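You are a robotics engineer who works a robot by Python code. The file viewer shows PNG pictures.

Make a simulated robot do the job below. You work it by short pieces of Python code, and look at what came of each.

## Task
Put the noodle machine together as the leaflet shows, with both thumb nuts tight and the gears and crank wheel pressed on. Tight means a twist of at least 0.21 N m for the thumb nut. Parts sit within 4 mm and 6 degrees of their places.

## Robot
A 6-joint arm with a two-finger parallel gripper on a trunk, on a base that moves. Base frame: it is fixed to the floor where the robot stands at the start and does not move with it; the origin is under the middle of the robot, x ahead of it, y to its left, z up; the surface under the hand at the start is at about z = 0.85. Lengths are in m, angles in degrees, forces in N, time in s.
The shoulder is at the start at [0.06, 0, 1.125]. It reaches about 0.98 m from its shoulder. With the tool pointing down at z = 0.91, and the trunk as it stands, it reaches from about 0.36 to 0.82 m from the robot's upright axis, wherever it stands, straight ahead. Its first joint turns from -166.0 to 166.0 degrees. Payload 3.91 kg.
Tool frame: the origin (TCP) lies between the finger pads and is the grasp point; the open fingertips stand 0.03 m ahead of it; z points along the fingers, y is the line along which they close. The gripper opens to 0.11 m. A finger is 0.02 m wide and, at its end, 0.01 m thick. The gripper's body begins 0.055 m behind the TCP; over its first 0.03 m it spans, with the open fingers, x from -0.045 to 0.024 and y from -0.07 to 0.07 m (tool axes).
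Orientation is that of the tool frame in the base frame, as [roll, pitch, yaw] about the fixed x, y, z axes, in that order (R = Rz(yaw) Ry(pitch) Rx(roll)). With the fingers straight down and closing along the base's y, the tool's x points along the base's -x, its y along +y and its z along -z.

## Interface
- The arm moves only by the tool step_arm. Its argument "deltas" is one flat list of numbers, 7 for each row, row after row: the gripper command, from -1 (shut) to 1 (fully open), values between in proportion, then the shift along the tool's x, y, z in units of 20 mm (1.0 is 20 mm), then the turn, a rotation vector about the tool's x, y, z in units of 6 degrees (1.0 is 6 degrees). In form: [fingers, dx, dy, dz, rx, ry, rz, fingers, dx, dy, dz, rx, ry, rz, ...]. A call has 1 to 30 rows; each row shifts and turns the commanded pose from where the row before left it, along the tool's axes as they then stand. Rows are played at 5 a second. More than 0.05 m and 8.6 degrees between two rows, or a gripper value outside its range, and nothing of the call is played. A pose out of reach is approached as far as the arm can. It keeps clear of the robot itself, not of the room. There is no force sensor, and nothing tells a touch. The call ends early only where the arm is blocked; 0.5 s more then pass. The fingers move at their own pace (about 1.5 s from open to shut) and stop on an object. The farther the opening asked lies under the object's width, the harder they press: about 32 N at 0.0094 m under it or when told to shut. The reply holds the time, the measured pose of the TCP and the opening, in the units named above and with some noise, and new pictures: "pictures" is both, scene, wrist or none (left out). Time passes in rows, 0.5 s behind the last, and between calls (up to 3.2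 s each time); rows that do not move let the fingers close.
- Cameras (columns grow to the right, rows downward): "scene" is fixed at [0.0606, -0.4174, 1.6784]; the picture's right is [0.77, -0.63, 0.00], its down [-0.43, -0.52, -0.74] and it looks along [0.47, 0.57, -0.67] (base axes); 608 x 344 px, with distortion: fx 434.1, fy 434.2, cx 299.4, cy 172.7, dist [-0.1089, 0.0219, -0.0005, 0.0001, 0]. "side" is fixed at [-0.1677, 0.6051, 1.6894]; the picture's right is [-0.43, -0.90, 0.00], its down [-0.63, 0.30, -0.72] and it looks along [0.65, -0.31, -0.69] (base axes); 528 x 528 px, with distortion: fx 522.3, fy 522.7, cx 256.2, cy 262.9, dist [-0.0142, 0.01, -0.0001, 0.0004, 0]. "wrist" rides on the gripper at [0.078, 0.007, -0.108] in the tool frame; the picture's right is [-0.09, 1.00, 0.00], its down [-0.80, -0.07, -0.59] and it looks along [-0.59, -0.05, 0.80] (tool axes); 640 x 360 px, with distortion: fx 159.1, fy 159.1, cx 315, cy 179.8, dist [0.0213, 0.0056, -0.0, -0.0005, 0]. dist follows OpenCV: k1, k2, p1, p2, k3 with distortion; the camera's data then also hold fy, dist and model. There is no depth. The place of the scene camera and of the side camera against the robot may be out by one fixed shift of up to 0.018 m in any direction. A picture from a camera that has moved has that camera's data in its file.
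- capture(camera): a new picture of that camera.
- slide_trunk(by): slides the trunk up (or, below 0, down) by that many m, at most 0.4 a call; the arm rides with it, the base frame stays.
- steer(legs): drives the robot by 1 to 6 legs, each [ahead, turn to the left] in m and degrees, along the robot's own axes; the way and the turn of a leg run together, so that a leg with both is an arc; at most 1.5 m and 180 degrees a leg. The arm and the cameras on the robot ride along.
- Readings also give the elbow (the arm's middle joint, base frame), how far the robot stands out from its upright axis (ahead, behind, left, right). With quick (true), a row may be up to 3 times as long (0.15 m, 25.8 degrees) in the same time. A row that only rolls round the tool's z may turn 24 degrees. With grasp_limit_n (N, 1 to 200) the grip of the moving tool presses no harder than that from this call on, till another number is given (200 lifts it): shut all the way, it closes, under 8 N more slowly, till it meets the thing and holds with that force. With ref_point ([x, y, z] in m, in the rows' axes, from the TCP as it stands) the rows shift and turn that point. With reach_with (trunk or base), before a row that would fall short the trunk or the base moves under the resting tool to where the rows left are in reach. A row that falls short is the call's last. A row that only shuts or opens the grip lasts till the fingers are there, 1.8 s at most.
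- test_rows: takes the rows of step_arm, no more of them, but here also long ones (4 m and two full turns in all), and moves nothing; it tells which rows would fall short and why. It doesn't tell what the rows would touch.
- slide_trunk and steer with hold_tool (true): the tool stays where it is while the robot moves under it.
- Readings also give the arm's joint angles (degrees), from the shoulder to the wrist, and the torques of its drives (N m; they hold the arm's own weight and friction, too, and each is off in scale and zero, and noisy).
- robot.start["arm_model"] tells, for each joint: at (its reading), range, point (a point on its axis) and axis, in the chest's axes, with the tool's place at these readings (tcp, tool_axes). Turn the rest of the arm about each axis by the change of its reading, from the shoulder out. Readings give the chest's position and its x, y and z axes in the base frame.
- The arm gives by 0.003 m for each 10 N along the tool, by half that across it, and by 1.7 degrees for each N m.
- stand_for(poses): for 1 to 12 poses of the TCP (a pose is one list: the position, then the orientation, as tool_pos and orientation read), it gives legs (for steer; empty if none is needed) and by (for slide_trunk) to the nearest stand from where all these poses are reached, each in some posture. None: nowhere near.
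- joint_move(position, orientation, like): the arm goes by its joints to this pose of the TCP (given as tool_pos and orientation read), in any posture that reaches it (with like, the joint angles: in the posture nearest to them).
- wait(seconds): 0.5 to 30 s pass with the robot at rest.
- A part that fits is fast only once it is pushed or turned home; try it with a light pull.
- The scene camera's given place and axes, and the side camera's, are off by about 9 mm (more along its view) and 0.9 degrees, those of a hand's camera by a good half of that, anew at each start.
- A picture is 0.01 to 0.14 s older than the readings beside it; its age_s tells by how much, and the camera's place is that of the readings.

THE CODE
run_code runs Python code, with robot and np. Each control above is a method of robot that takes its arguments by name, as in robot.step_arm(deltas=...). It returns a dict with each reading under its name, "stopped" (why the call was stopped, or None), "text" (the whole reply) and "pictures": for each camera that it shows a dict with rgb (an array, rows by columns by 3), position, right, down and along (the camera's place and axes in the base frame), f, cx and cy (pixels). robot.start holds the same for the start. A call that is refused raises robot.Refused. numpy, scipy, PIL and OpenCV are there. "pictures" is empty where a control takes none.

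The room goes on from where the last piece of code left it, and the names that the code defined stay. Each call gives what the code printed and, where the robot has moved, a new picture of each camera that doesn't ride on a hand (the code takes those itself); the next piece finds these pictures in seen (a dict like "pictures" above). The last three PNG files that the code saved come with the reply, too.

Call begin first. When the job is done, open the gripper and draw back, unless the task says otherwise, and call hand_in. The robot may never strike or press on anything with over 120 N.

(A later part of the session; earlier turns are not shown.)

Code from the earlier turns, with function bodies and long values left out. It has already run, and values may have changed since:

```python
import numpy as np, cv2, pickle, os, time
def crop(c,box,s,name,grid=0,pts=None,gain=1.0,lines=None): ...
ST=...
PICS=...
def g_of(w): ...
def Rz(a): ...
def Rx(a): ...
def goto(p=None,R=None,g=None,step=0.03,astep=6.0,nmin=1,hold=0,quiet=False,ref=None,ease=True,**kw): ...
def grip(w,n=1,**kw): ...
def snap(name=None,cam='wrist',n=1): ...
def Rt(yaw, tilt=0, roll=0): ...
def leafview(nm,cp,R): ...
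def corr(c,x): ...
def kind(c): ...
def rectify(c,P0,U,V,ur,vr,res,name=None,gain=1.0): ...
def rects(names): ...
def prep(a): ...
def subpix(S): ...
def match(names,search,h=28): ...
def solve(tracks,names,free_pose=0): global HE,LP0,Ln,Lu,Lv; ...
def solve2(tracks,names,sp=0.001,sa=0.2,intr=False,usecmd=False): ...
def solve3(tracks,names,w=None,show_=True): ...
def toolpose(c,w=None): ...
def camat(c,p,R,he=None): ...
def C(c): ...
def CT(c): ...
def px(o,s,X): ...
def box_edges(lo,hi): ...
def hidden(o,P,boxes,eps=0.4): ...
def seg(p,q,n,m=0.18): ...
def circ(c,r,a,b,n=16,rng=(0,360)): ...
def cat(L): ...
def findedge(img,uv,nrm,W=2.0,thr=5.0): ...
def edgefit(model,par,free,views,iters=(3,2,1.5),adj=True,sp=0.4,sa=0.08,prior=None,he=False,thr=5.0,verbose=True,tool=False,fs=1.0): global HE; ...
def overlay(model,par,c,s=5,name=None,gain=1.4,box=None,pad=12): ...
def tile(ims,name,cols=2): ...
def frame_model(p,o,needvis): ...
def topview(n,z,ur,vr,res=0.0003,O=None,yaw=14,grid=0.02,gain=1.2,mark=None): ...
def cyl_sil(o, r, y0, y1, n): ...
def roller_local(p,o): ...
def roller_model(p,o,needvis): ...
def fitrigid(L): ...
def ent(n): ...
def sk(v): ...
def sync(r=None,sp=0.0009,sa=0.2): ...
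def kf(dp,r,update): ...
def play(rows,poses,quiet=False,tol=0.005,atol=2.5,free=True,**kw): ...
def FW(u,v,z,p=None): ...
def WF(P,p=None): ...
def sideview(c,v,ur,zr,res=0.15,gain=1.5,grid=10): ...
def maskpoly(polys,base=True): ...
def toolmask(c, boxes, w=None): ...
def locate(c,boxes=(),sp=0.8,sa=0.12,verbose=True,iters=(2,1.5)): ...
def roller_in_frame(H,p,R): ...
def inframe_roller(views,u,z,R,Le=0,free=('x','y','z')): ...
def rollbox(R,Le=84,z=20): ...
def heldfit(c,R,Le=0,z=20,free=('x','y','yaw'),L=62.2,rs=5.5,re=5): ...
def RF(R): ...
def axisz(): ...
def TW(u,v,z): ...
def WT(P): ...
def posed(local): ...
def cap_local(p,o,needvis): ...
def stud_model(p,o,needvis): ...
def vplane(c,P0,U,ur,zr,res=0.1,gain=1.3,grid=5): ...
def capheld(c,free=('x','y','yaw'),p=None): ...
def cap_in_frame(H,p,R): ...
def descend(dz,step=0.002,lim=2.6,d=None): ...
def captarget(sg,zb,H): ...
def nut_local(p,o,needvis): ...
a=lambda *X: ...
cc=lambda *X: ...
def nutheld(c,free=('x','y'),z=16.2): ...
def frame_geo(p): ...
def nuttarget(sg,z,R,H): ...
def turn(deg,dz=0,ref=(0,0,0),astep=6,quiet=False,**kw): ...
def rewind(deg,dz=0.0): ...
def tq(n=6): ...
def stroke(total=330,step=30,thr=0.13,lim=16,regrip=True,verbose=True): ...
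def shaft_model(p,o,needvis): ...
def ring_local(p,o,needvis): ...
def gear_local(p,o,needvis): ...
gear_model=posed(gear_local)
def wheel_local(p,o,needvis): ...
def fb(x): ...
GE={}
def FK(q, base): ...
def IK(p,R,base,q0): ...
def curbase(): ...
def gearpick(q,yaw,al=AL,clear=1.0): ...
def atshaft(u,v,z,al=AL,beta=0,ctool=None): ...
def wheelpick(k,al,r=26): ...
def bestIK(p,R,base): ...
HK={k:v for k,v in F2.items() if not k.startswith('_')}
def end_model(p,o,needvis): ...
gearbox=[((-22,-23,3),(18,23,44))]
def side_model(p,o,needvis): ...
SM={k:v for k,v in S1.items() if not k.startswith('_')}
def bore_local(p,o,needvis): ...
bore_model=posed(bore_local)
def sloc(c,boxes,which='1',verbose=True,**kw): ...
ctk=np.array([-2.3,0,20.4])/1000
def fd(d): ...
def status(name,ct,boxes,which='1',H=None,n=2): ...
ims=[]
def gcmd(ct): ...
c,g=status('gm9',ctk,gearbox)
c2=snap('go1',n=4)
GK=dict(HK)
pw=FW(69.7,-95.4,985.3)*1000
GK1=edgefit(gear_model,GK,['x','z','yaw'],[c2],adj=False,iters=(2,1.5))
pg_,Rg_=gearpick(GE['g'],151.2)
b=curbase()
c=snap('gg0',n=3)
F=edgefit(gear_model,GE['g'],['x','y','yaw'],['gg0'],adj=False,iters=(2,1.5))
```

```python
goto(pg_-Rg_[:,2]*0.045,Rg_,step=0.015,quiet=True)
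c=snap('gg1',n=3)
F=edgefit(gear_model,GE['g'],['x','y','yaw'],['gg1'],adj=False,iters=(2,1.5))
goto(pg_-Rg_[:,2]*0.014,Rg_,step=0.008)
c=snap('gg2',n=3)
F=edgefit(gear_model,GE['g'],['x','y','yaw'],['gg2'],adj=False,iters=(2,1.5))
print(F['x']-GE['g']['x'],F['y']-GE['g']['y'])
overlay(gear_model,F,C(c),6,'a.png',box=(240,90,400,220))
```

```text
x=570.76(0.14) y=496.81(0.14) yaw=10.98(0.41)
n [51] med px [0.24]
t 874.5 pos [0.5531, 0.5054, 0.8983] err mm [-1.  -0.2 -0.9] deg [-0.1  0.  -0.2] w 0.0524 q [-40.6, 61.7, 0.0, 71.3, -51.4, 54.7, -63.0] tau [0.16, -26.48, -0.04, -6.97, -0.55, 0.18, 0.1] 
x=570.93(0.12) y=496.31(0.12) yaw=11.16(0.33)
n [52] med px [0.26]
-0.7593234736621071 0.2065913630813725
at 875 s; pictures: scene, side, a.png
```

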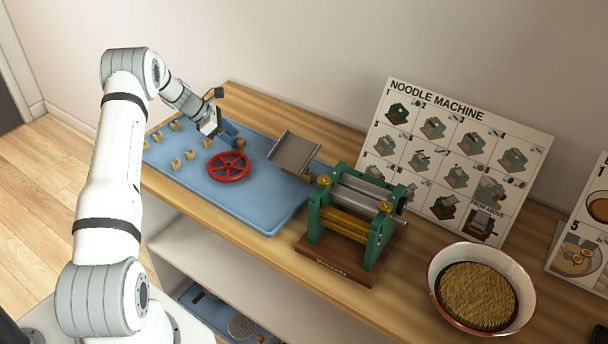

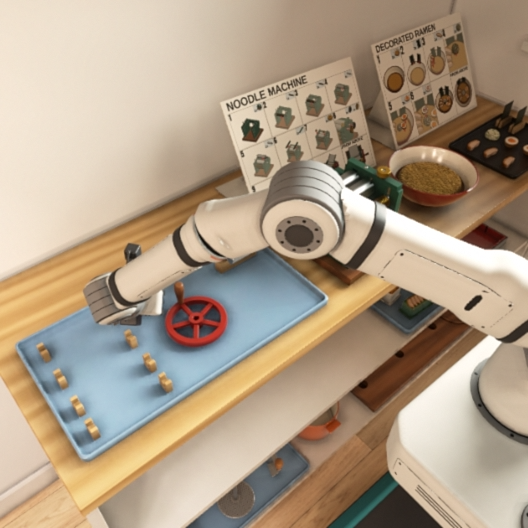

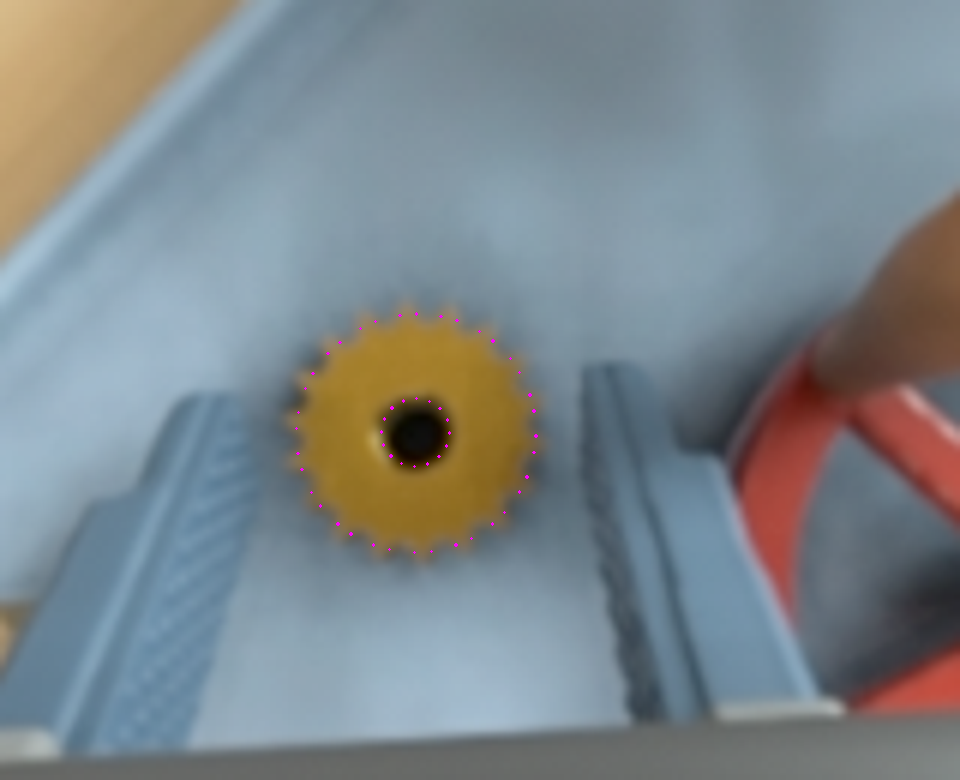

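```python
p2=pg_+np.array([-0.0004,0.0002,0.0003])
goto(p2,Rg_,step=0.004,free=False)
grip(0.0,n=2,free=False)
c=snap('gg3',n=3); pg,Rg=toolpose(c)
cw=np.array([F['x'],F['y'],871.2])/1000; ct=Rg.T@(cw-pg)*1000; print(ct)
HG=dict(HK); HG.update(x=ct[0],y=ct[1],z=ct[2],yaw=0,R0=Rg.T@Rz(F['yaw']),r=6.5)
goto(ST['p']+[0,0,0.012],step=0.004,free=False,quiet=True)
goto(ST['p']+np.array([0,0,0.04])-Rg_[:,2]*0.05,step=0.015)
c=snap('gg4',n=4); c['mask']=np.full((360,640),255,np.uint8)
B=edgefit(bore_model,HG,['x','y','yaw','r'],['gg4'],tool=True,iters=(2,1.5,1.2))
tile([crop(PICS['gg3'],(270,128,360,210),8,None,gain=1.2),overlay(bore_model,B,CT(c),8,None,box=(270,128,360,210),gain=1.2)],'a.png')
```

```text
t 875.8 pos [0.5609, 0.5014, 0.8893] err mm [-0.9 -0.1  0.3] deg [-0.1  0.  -0.1] w 0.0524 q [-39.9, 62.9, 0.0, 70.5, -52.0, 54.0, -63.0] tau [0.38, -26.55, -0.21, -6.69, -0.59, 0.2, 0.07] 
t 876.7 pos [0.5621, 0.5011, 0.889] err mm [ 0.3 -0.4  0. ] deg [-0.1  0.2 -0.2] w 0.0397 q [-39.8, 62.8, 0.0, 70.7, -51.9, 53.9, -63.0] tau [0.35, -27.98, -0.01, -7.01, -0.7, 0.28, 0.1] 
[-3.5979 -0.2548 20.3914]
t 879.6 pos [0.5342, 0.5173, 0.9799] err mm [0.4 0.2 0.5] deg [-0.1  0.1 -0.2] w 0.0397 q [-42.6, 54.1, 0.0, 73.0, -47.8, 59.7, -67.3] tau [-0.04, -26.81, 0.14, -7.86, -0.67, 0.34, 0.0] 
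x=-3.39(0.15) y=-0.12(0.11) yaw=0.32(0.38) r=6.42(0.12)
n [38] med px [0.08]
at 880 s; pictures: scene, side, a.png
```

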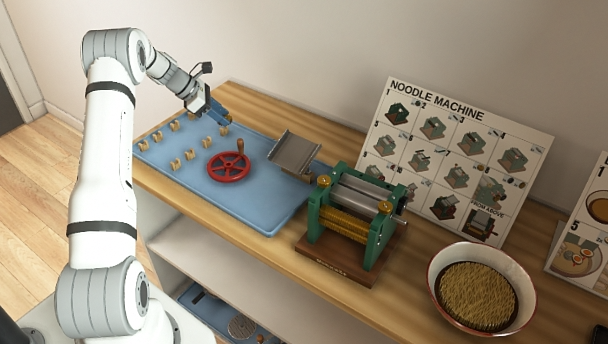

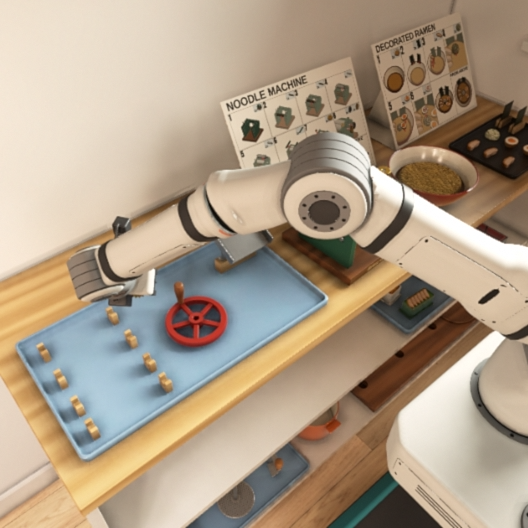

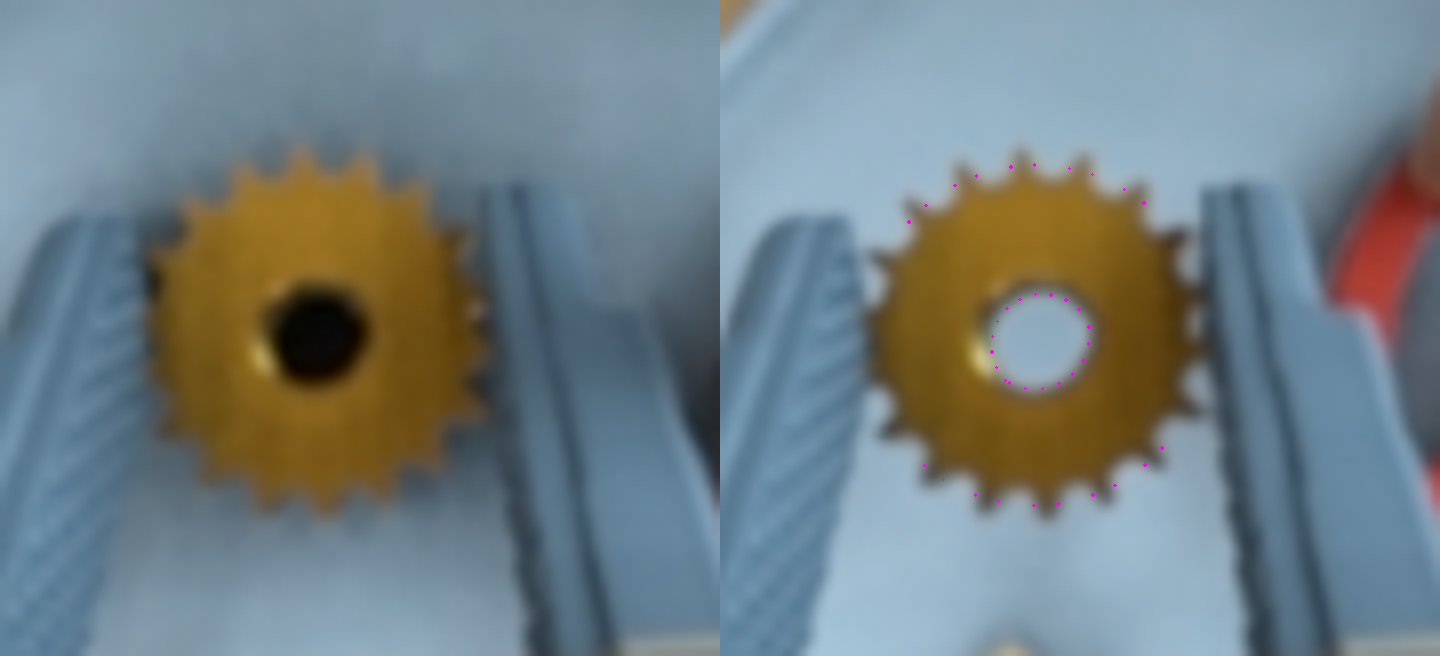

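```python
HG={k:v for k,v in B.items() if not k.startswith('_')}; ctg=np.array([HG['x'],HG['y'],HG['z']])/1000
goto(TW(110,-40,1150),Rt(140,0),step=0.03,astep=5,quiet=True)
goto(FW(10,-130,1170),RF(Rt(95,0)),step=0.035,astep=5,quiet=True)
p,R=atshaft(27,-160,1070,65,5,ctg); goto(p,R,step=0.02,astep=4,quiet=True)
p,R=atshaft(27.4,-150,1010,40,10,ctg); goto(p,R,step=0.015,astep=4,quiet=True)
p,R=atshaft(27.4,-132,985.5,40,10,ctg); goto(p,R,step=0.008,hold=1)
c,g=status('gp0',ctg,gearbox,which='',n=4)
def endov(c,s=10,k='1',box=(280,138,342,200),gain=1.3):
    return overlay(end_model,{'u'+k:SM['u_'+k],'z'+k:SM['z_'+k],'e'+k:SM['e'+k],'r':5.44,'which':k},C(c),s,None,box=box,gain=gain)
B=edgefit(bore_model,HG,['x','y','yaw'],[{**c,'mask':np.full((360,640),255,np.uint8)}],tool=True,iters=(1.5,1.2))
tile([endov(c,12),crop(c,(250,100,400,250),4.9,None,gain=1.4)],'a.png',cols=2)
```

```text
t 891.2 pos [0.6227, -0.1264, 0.995] err mm [-0.7  0.2 -0.4] deg [-0.1  0.1  0.2] w 0.0397 q [40.9, 56.7, 0.0, 69.3, 38.2, 90.1, -152.5] tau [0.24, -26.65, -0.1, -7.35, 0.68, 0.69, 0.08] 
gp0 vis [  27.72 -131.75  985.12] cmd [  27.35 -131.97  985.46] lag(read) [-0.6  0.4 -0.4] rot [-0.   0.2  0.2] w 0.0397 tau [0.24, -26.65, -0.1, -7.35, 0.68, 0.69, 0.08]
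x=-3.15(0.19) y=-0.15(0.13) yaw=-0.42(0.50)
n [35] med px [0.25]
at 891 s; pictures: scene, side, a.png
```

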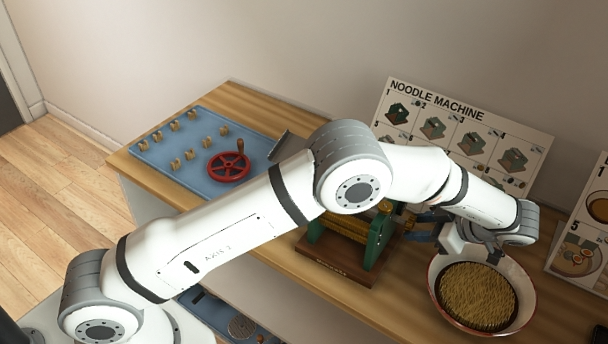

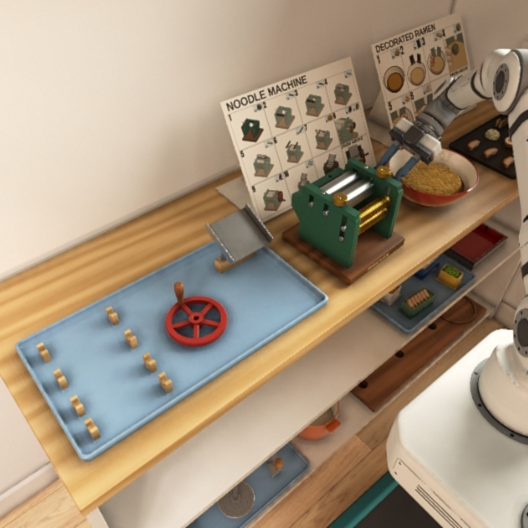

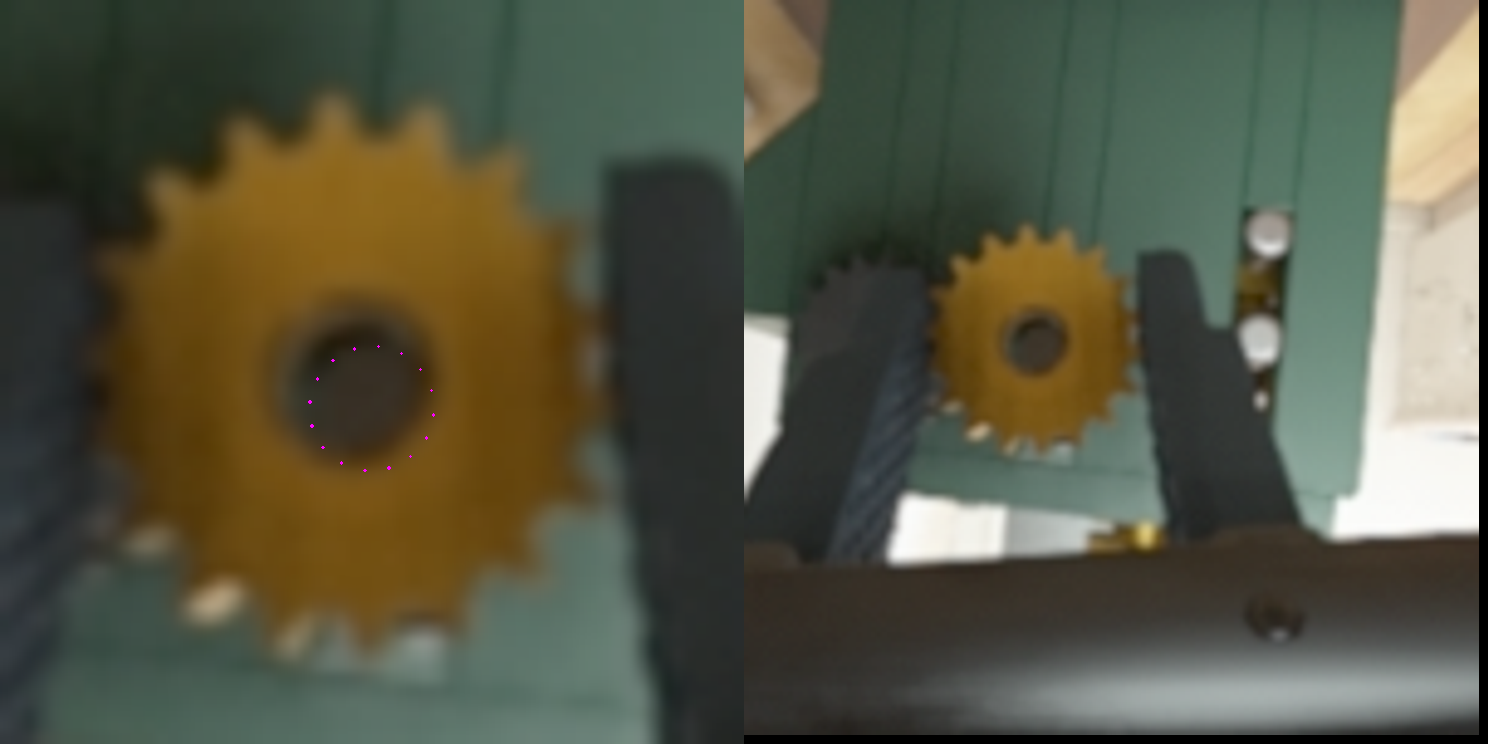

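```python
ims=[]
goto(ST['p']+fd([-0.2,3,0.3]),step=0.004,free=False,quiet=True)
for i,d in enumerate([2,2,2,3,4,4,3.5]):
    goto(ST['p']+fd([0,d,0]),step=0.004,free=False,quiet=True,tol=0.006)
    c,g=status('gq%d'%i,ctg,gearbox,which=''); ims.append(crop(c,(260,128,360,210),4.5,None,gain=1.5))
    if gcmd(ctg)[1]-g[1]>2.2: print('lag'); break
tile(ims,'a.png',cols=4)
```

```text
gq0 vis [  27.21 -126.97  985.43] cmd [  27.15 -126.97  985.76] lag(read) [-0.2  1.1  1.2] rot [-0.1  0.1 -0. ] w 0.0397 tau [0.32, -26.42, -0.15, -7.02, 0.74, 0.7, 0.07]
gq1 vis [  27.4  -125.66  985.64] cmd [  27.15 -124.97  985.76] lag(read) [-0.7 -0.7  0.4] rot [-0.1  0.1  0.1] w 0.0397 tau [-0.4, -26.75, 0.01, -7.29, 0.89, 0.79, 0.07]
gq2 vis [  26.7  -123.73  985.89] cmd [  27.15 -122.97  985.76] lag(read) [-0.8 -0.6  1.5] rot [-0.2  0.  -0.1] w 0.0397 tau [0.11, -26.5, -0.02, -7.0, 0.83, 0.98, 0.02]
gq3 vis [  27.34 -120.73  985.26] cmd [  27.15 -119.97  985.76] lag(read) [ 1.2 -1.5 -0.2] rot [-0.2  0.  -0.1] w 0.0397 tau [0.69, -26.45, 0.01, -6.78, 0.86, 0.66, 0.02]
gq4 vis [  27.24 -116.36  985.77] cmd [  27.15 -115.97  985.76] lag(read) [1.7 0.4 1.5] rot [-0.4  0.  -0.1] w 0.0397 tau [-0.33, -26.46, -0.09, -6.97, 1.14, 1.04, 0.01]
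gq5 vis [  26.99 -112.43  985.82] cmd [  27.15 -111.97  985.76] lag(read) [ 0.2 -0.4  1. ] rot [-0.3  0.  -0. ] w 0.0397 tau [-0.23, -26.34, 0.05, -7.16, 0.8, 0.93, 0.05]
gq6 vis [  27.3  -108.66  985.81] cmd [  27.15 -108.47  985.76] lag(read) [ 0.3 -0.6  1.1] rot [-0.4  0.1  0.1] w 0.0397 tau [-0.02, -26.57, 0.04, -7.22, 1.06, 1.0, 0.08]
at 896 s; pictures: scene, side, a.png
```

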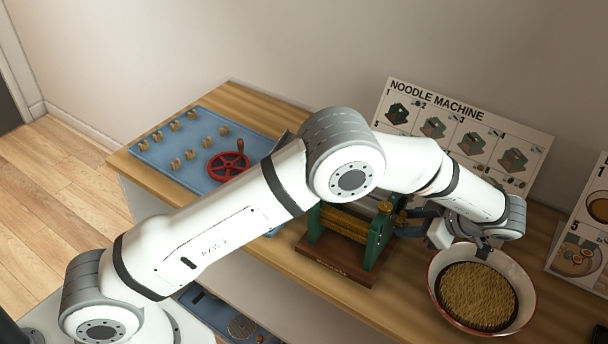

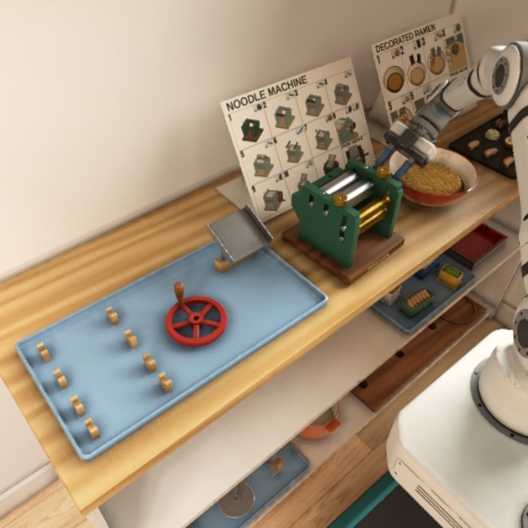

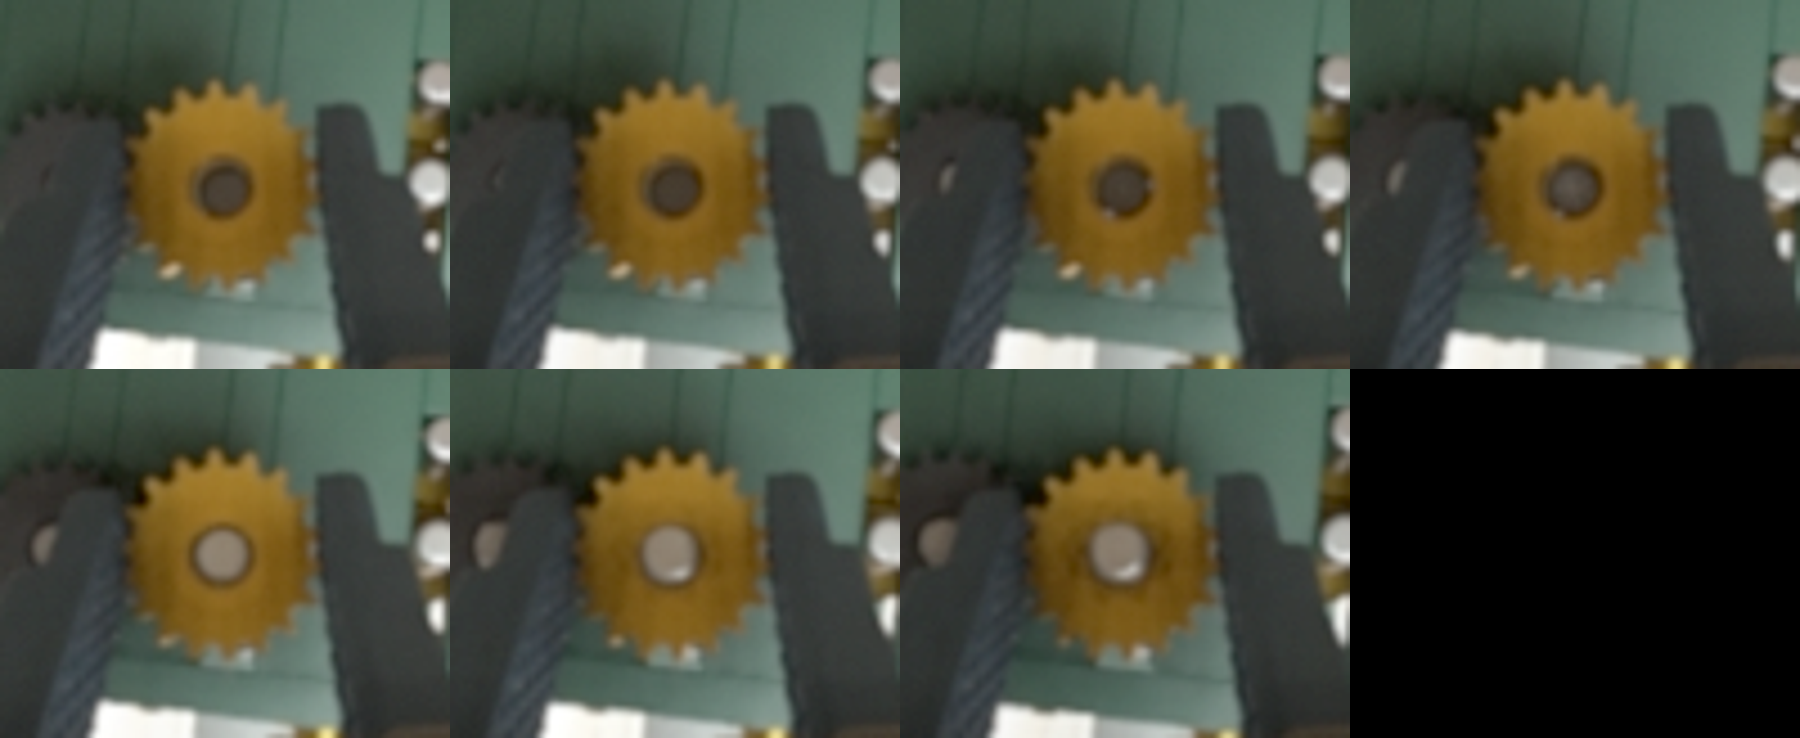

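```python
cc=np.array([-0.010,0,0.0288])
grip(0.049,n=2,free=False,quiet=True)
c0=snap('gr0',n=2)
goto(ST['p']+fd([0,-16,0]),step=0.005,free=False,quiet=True)
p,R=atshaft(27.3,-114,985.3,40,5,cc); goto(p,R,step=0.005,astep=3,free=False,quiet=True,ref=cc)
c1,g=status('gr1',cc,gearbox,which='',n=3)
tile([crop(c0,(250,110,380,220),6,None,gain=1.5),crop(c1,(250,110,380,220),6,None,gain=1.5)],'a.png')
```

```text
gr1 vis [  27.04 -115.18  985.36] cmd [  27.3 -114.   985.3] lag(read) [-1.2 -1.7  0.5] rot [-0.2 -0.3 -0.1] w 0.0487 tau [-0.05, -25.5, 0.06, -6.96, 0.54, 0.58, 0.03]
at 899 s; pictures: scene, side, a.png
```

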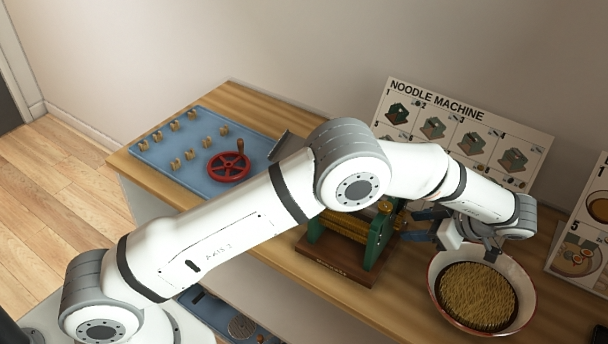

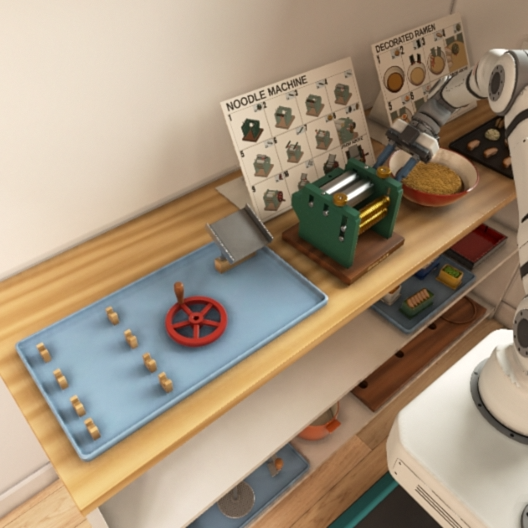

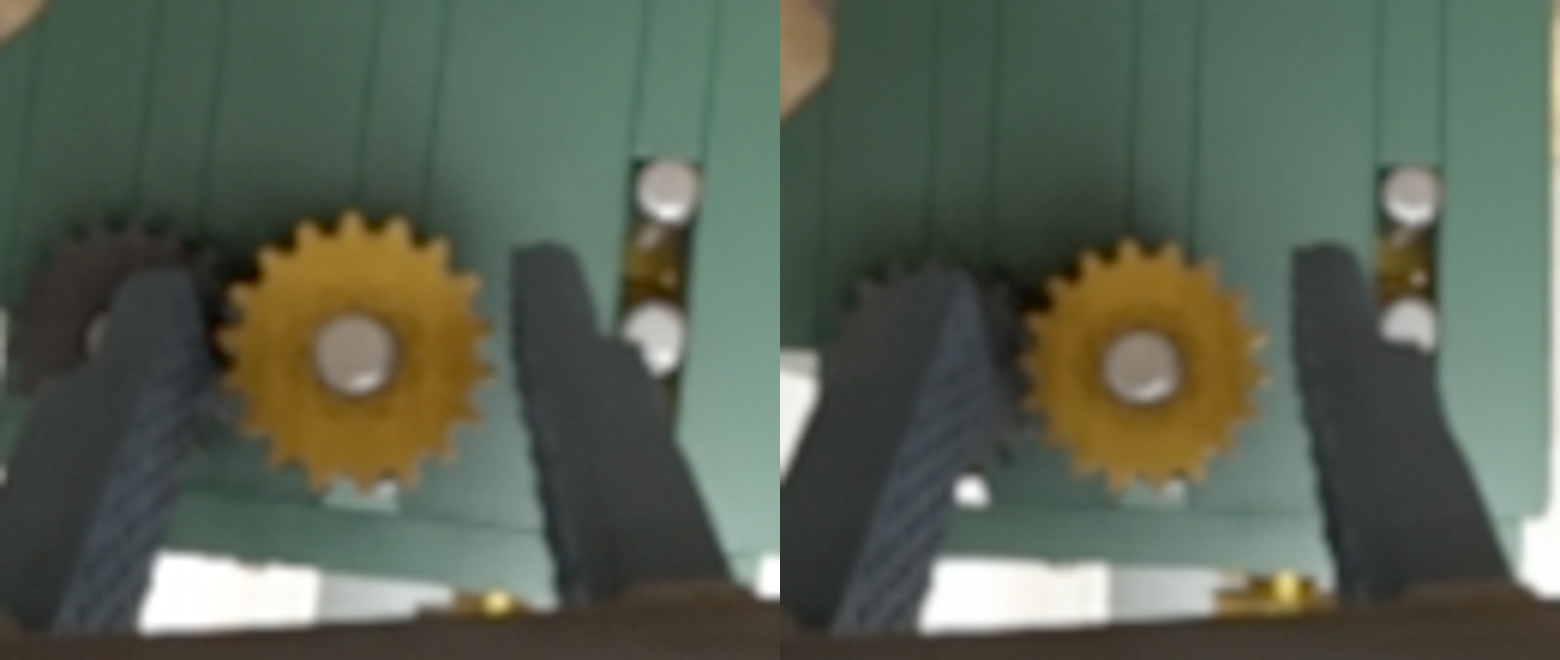

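```python
grip(0.016,n=3,free=False,quiet=True)
c,g=status('gs_0',cc,gearbox,which=''); ims=[crop(c,(260,128,360,210),4.5,None,gain=1.5)]
for i,d in enumerate([4,3,2,2,3,3,2]):
    goto(ST['p']+fd([0,d,0]),step=0.003,free=False,quiet=True,tol=0.008)
    c,g=status('gs_%d'%(i+1),cc,gearbox,which=''); ims.append(crop(c,(260,128,360,210),4.5,None,gain=1.5))
    if gcmd(cc)[1]-g[1]>3.2: print('lag'); break
tile(ims,'a.png',cols=4)
```

```text
gs_0 vis [  27.05 -115.06  985.01] cmd [  27.3 -114.   985.3] lag(read) [-1.1 -1.7  0.3] rot [-0.  -0.2 -0. ] w 0.0158 tau [0.16, -25.92, -0.07, -6.52, 0.62, 0.58, 0.06]
gs_1 vis [  27.48 -110.59  985.19] cmd [  27.3 -110.   985.3] lag(read) [1.  0.1 0.6] rot [-0.  -0.2  0.1] w 0.0158 tau [0.27, -25.72, -0.05, -6.65, 0.6, 0.51, 0.07]
gs_2 vis [  26.74 -107.71  985.  ] cmd [  27.3 -107.   985.3] lag(read) [-0.4 -0.3  0.4] rot [-0.1 -0.2 -0. ] w 0.0158 tau [-0.29, -25.58, -0.06, -6.56, 0.61, 0.46, 0.02]
gs_3 vis [  26.94 -105.38  984.77] cmd [  27.3 -105.   985.3] lag(read) [-1.6 -0.7 -0.2] rot [-0.1 -0.2 -0. ] w 0.0158 tau [-0.15, -25.84, -0.1, -6.39, 0.6, 0.52, 0.02]
gs_4 vis [  26.85 -102.96  985.4 ] cmd [  27.3 -103.   985.3] lag(read) [-0.7 -0.9  0.9] rot [-0.1 -0.2 -0. ] w 0.0158 tau [0.08, -25.58, 0.29, -6.59, 0.59, 0.59, 0.04]
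gs_5 vis [  26.84 -100.79  985.03] cmd [  27.3 -100.   985.3] lag(read) [-0.2 -1.3  0. ] rot [-0.  -0.2  0.1] w 0.0158 tau [-0.02, -25.37, -0.06, -6.75, 0.62, 0.58, 0.07]
gs_6 vis [ 27.24 -97.13 984.83] cmd [ 27.3 -97.  985.3] lag(read) [-0.6 -0.1  0.3] rot [-0.1 -0.2  0.1] w 0.0158 tau [0.19, -25.56, 0.06, -6.71, 0.6, 0.58, 0.06]
gs_7 vis [ 27.12 -95.36 985.85] cmd [ 27.3 -95.  985.3] lag(read) [-0.1 -1.5  1.3] rot [-0.1 -0.2 -0. ] w 0.0157 tau [-0.28, -24.79, -0.12, -6.63, 0.64, 0.57, 0.1]
at 904 s; pictures: scene, side, a.png
```

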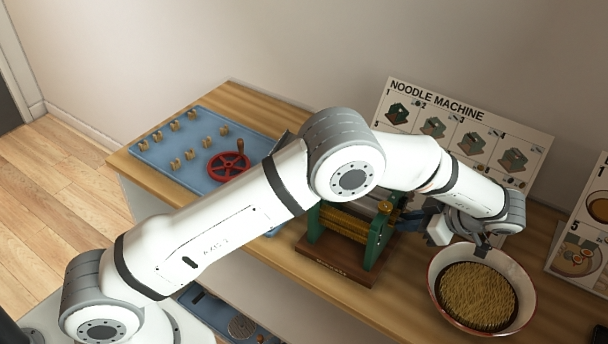

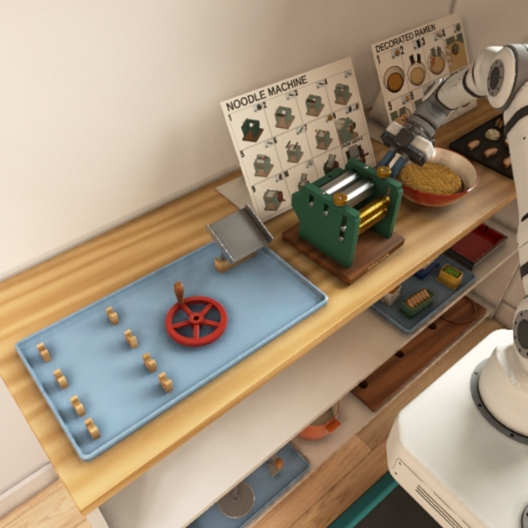

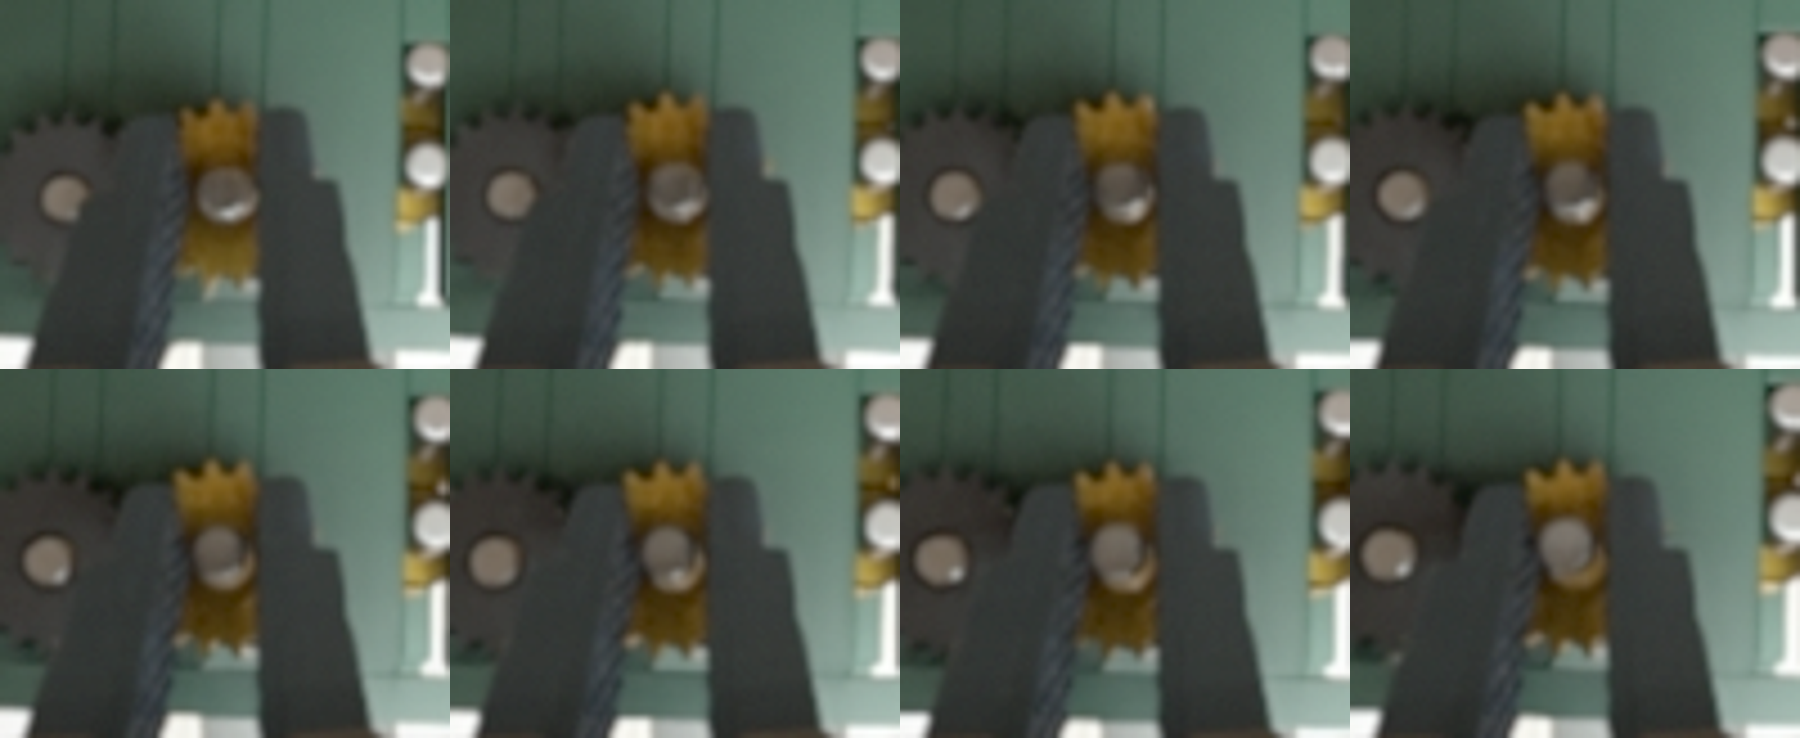

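```python
ims=[]
for i,d in enumerate([1,1,1,1.5,1.5,1.5,1.5,1.5,1.5,1.5,1.5,1.5]):
    goto(ST['p']+fd([0,d,0]),step=0.003,free=False,quiet=True,tol=0.0145,atol=4)
    c,g=status('gt_%d'%i,cc,gearbox,which=''); ims.append(crop(c,(260,128,360,210),4.5,None,gain=1.5))
    if ST['last']['joint torques'][0]<-12: break
tile(ims,'a.png',cols=4)
```

```text
gt_0 vis [ 27.14 -95.28 985.6 ] cmd [ 27.3 -94.  985.3] lag(read) [-0.1 -2.5  1.1] rot [-0.1 -0.2  0.1] w 0.0158 tau [-2.21, -25.18, 0.01, -5.88, 0.96, 0.67, 0.12]
gt_1 vis [ 27.15 -95.24 985.61] cmd [ 27.3 -93.  985.3] lag(read) [-0.  -3.4  1.1] rot [-0.1 -0.2  0.1] w 0.0158 tau [-1.96, -25.09, 0.1, -6.39, 0.95, 0.66, 0.05]
gt_2 vis [ 27.15 -95.2  985.58] cmd [ 27.3 -92.  985.3] lag(read) [-0.  -4.4  1.1] rot [-0.1 -0.2  0.1] w 0.0158 tau [-2.16, -24.85, 0.06, -5.21, 0.92, 1.1, 0.02]
gt_3 vis [ 27.12 -94.11 985.7 ] cmd [ 27.3 -90.5 985.3] lag(read) [ 0.2 -4.2  0.8] rot [-0.2 -0.2 -0. ] w 0.0158 tau [-2.88, -25.05, 0.23, -5.07, 1.03, 1.16, 0.07]
gt_4 vis [ 27.13 -94.01 985.62] cmd [ 27.3 -89.  985.3] lag(read) [ 0.2 -5.7  0.8] rot [-0.2 -0.3 -0.1] w 0.0158 tau [-5.84, -23.51, 0.03, -3.47, 1.31, 1.45, 0.01]
gt_5 vis [ 27.12 -93.92 985.54] cmd [ 27.3 -87.5 985.3] lag(read) [ 0.1 -7.1  0.9] rot [-0.2 -0.2 -0.2] w 0.0159 tau [-6.16, -24.49, 0.01, -3.47, 1.36, 2.25, 0.02]
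gt_6 vis [ 27.07 -93.89 985.52] cmd [ 27.3 -86.  985.3] lag(read) [ 0.  -8.5  0.9] rot [-0.4 -0.3 -0.3] w 0.0159 tau [-8.13, -24.25, 0.03, -2.79, 1.67, 2.55, 0.1]
gt_7 vis [ 26.99 -93.77 985.53] cmd [ 27.3 -84.5 985.3] lag(read) [ -0.1 -10.    1. ] rot [-0.7 -0.4 -0.3] w 0.016 tau [-10.24, -23.76, 0.09, -1.6, 1.99, 3.05, 0.09]
gt_8 vis [ 27.11 -93.78 985.48] cmd [ 27.3 -83.  985.3] lag(read) [ -0.1 -11.4   1.1] rot [-0.7 -0.2 -0.1] w 0.016 tau [-11.91, -23.46, -0.07, -1.14, 2.26, 3.43, 0.1]
gt_9 vis [ 27.03 -93.71 985.41] cmd [ 27.3 -81.5 985.3] lag(read) [ -0.1 -12.9   1.1] rot [-0.8 -0.3 -0.3] w 0.016 tau [-12.26, -23.34, 0.1, -0.43, 2.27, 3.82, 0.0]
at 908 s; pictures: scene, side, a.png
```

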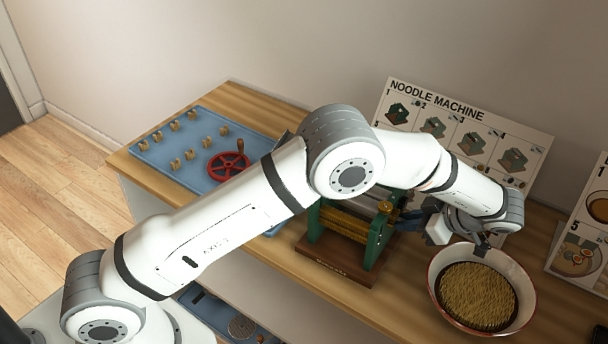

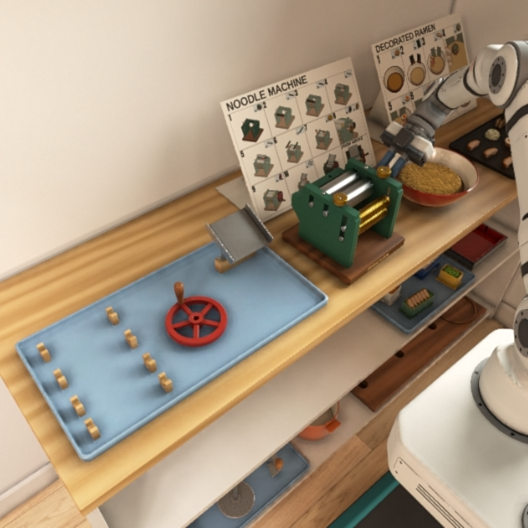

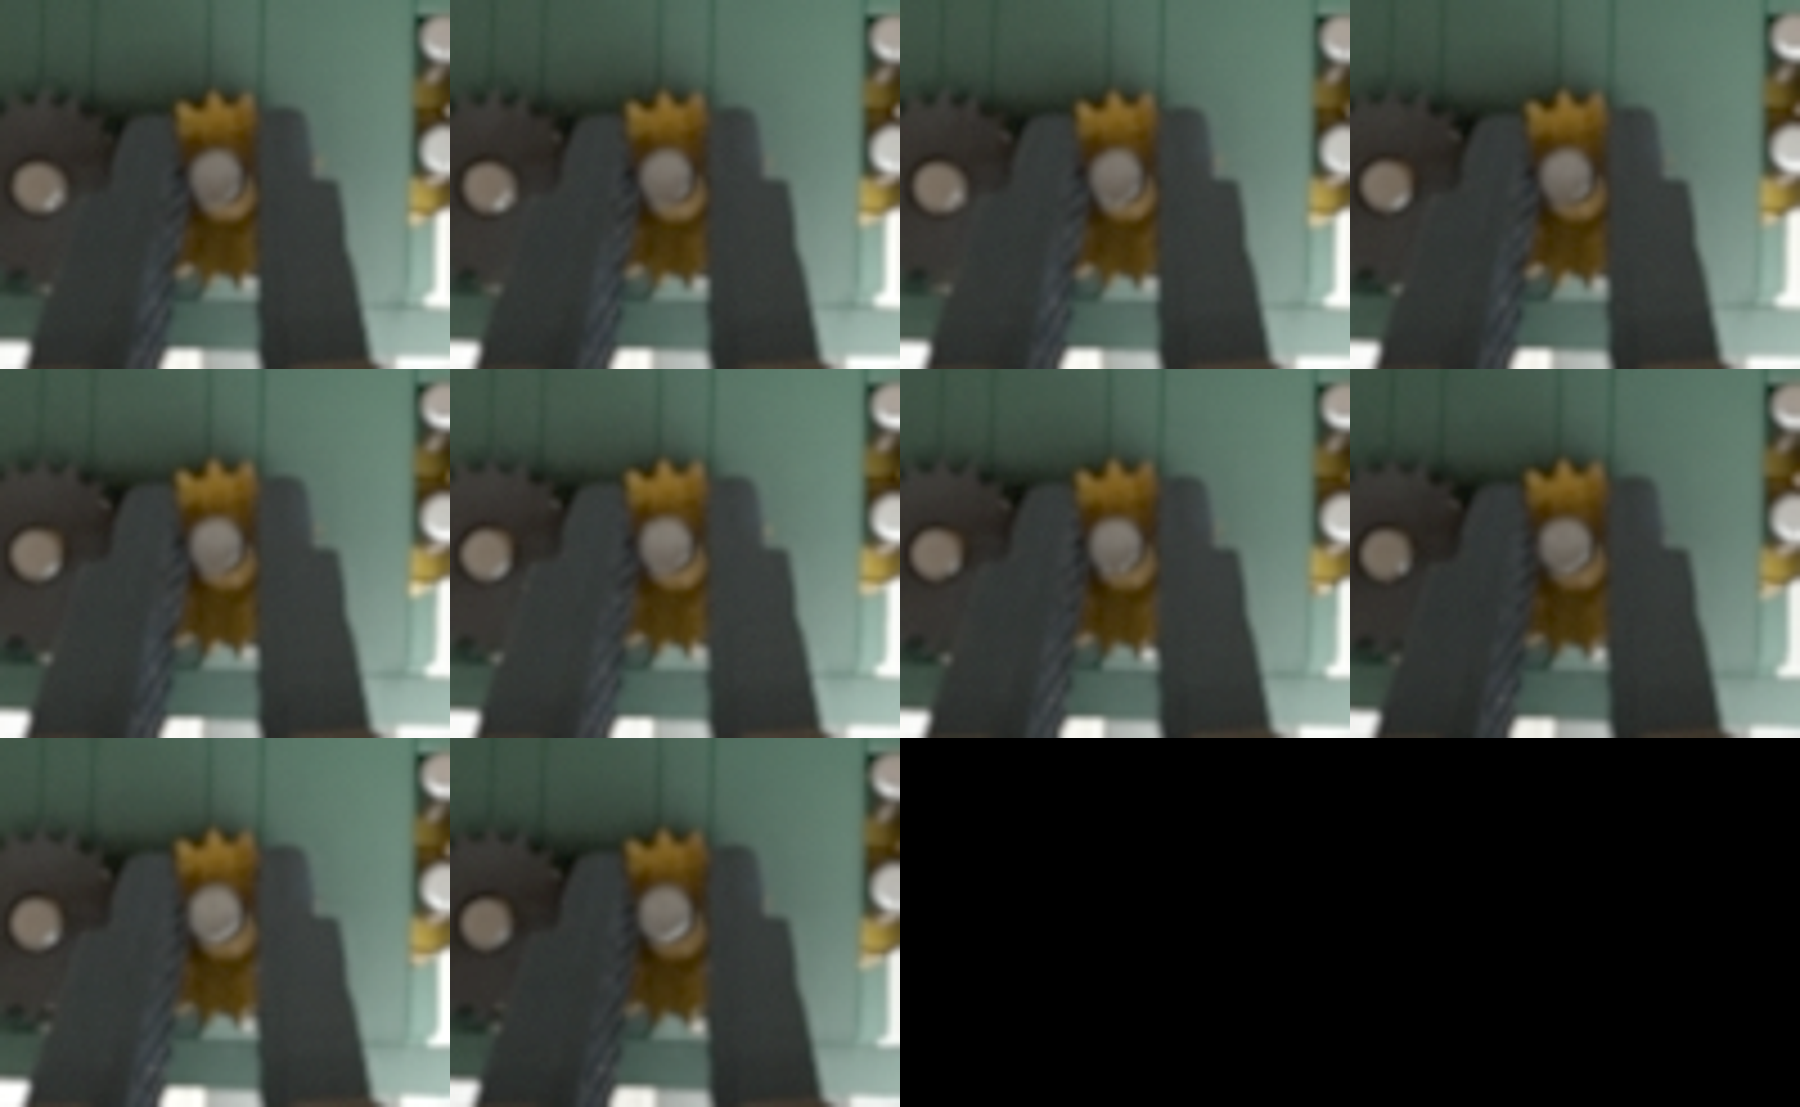

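```python
goto(ST['p']+fd([0,-17,0]),step=0.004,free=False,quiet=True,tol=0.012,atol=4)
grip(0.03,n=1,free=False,quiet=True)
goto(ST['p']-ST['R'][:,2]*0.04,step=0.01,quiet=True)
p,R=atshaft(45,-135,1030,45,0,cc); goto(p,R,g=g_of(0.05),step=0.015,astep=4,hold=1)
c=snap('gu0',n=4); sloc(c,[],which='')
crop(c,(250,50,400,190),8,'a.png',gain=1.5)
b=curbase(); q=np.array(ST['last']['joint angles'])
for al in (40,50,60):
    qq=q.copy()
    for be in (0,15,30,45,60,75,90):
        p,R=atshaft(27.3,-86,985.3,al,be,cc); qq,m=IK(p,R,b,qq); print(al,be,qq.round(0),round(m),WF(FK(qq,b)[2][5]).round(0))
```

```text
t 913.1 pos [0.6467, -0.1322, 1.0431] err mm [0.7 0.5 0.1] deg [ 0.1  0.1 -0.1] w 0.0497 q [38.6, 57.2, 0.0, 57.7, 31.6, 97.9, -137.5] tau [-0.12, -25.76, 0.01, -7.6, 0.68, 0.43, 0.1] 
n 70 tool in frame [  45.19 -163.04 1043.76] cmd [  45.1  -162.41 1043.3 ] rot vs cmd [-0.01  0.14 -0.06]
40 0 [  38.   56.    0.   71.   35.   91. -143.] 24 [  27. -271. 1128.]
40 15 [  40.   53.    0.   79.   42.   84. -159.] 13 [ -10. -271. 1123.]
40 30 [  42.   51.    0.   85.   51.   80. -177.] -5 [ -44. -271. 1109.]
40 45 [  44.   51.    0.   90.   60.   80. -194.] -22 [ -74. -271. 1086.]
40 60 [  46.   53.    0.   92.   68.   82. -212.] -40 [ -96. -271. 1057.]
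40 75 [  47.   56.    0.   93.   75.   88. -228.] -56 [-110. -271. 1022.]
40 90 [  48.   60.    0.   92.   80.   95. -242.] -70 [-115. -271.  985.]
50 0 [  36.   51.    0.   76.   30.   83. -142.] 30 [  27. -244. 1158.]
50 15 [  39.   47.    0.   85.   39.   74. -158.] 14 [ -17. -244. 1152.]
50 30 [  42.   45.    0.   92.   51.   69. -177.] -5 [ -59. -244. 1135.]
50 45 [  44.   45.    0.   98.   63.   69. -197.] -25 [ -95. -244. 1107.]
50 60 [  46.   48.    0.  101.   74.   73. -217.] -45 [-122. -244. 1072.]
50 75 [  48.   52.    0.  102.   83.   81. -233.] -61 [-140. -244. 1030.]
50 90 [  48.   57.    0.  101.   88.   91. -248.] -76 [-145. -244.  985.]
60 0 [  34.   46.    0.   81.   24.   74. -139.] 33 [  27. -211. 1183.]
60 15 [  37.   42.    0.   91.   36.   63. -156.] 16 [ -24. -211. 1176.]
60 30 [  40.   40.    0.   99.   52.   57. -177.] -5 [ -71. -211. 1156.]
60 45 [  43.   40.    0.  105.   69.   58. -201.] -29 [-112. -211. 1125.]
60 60 [  46.   43.    0.  109.   83.   64. -223.] -51 [-144. -211. 1084.]
60 75 [  48.   48.    0.  110.   92.   75. -240.] -68 [-163. -212. 1036.]
60 90 [  48.   54.    0.  109.   98.   88. -253.] -81 [-170. -212.  985.]
at 913 s; pictures: scene, side, a.png
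```

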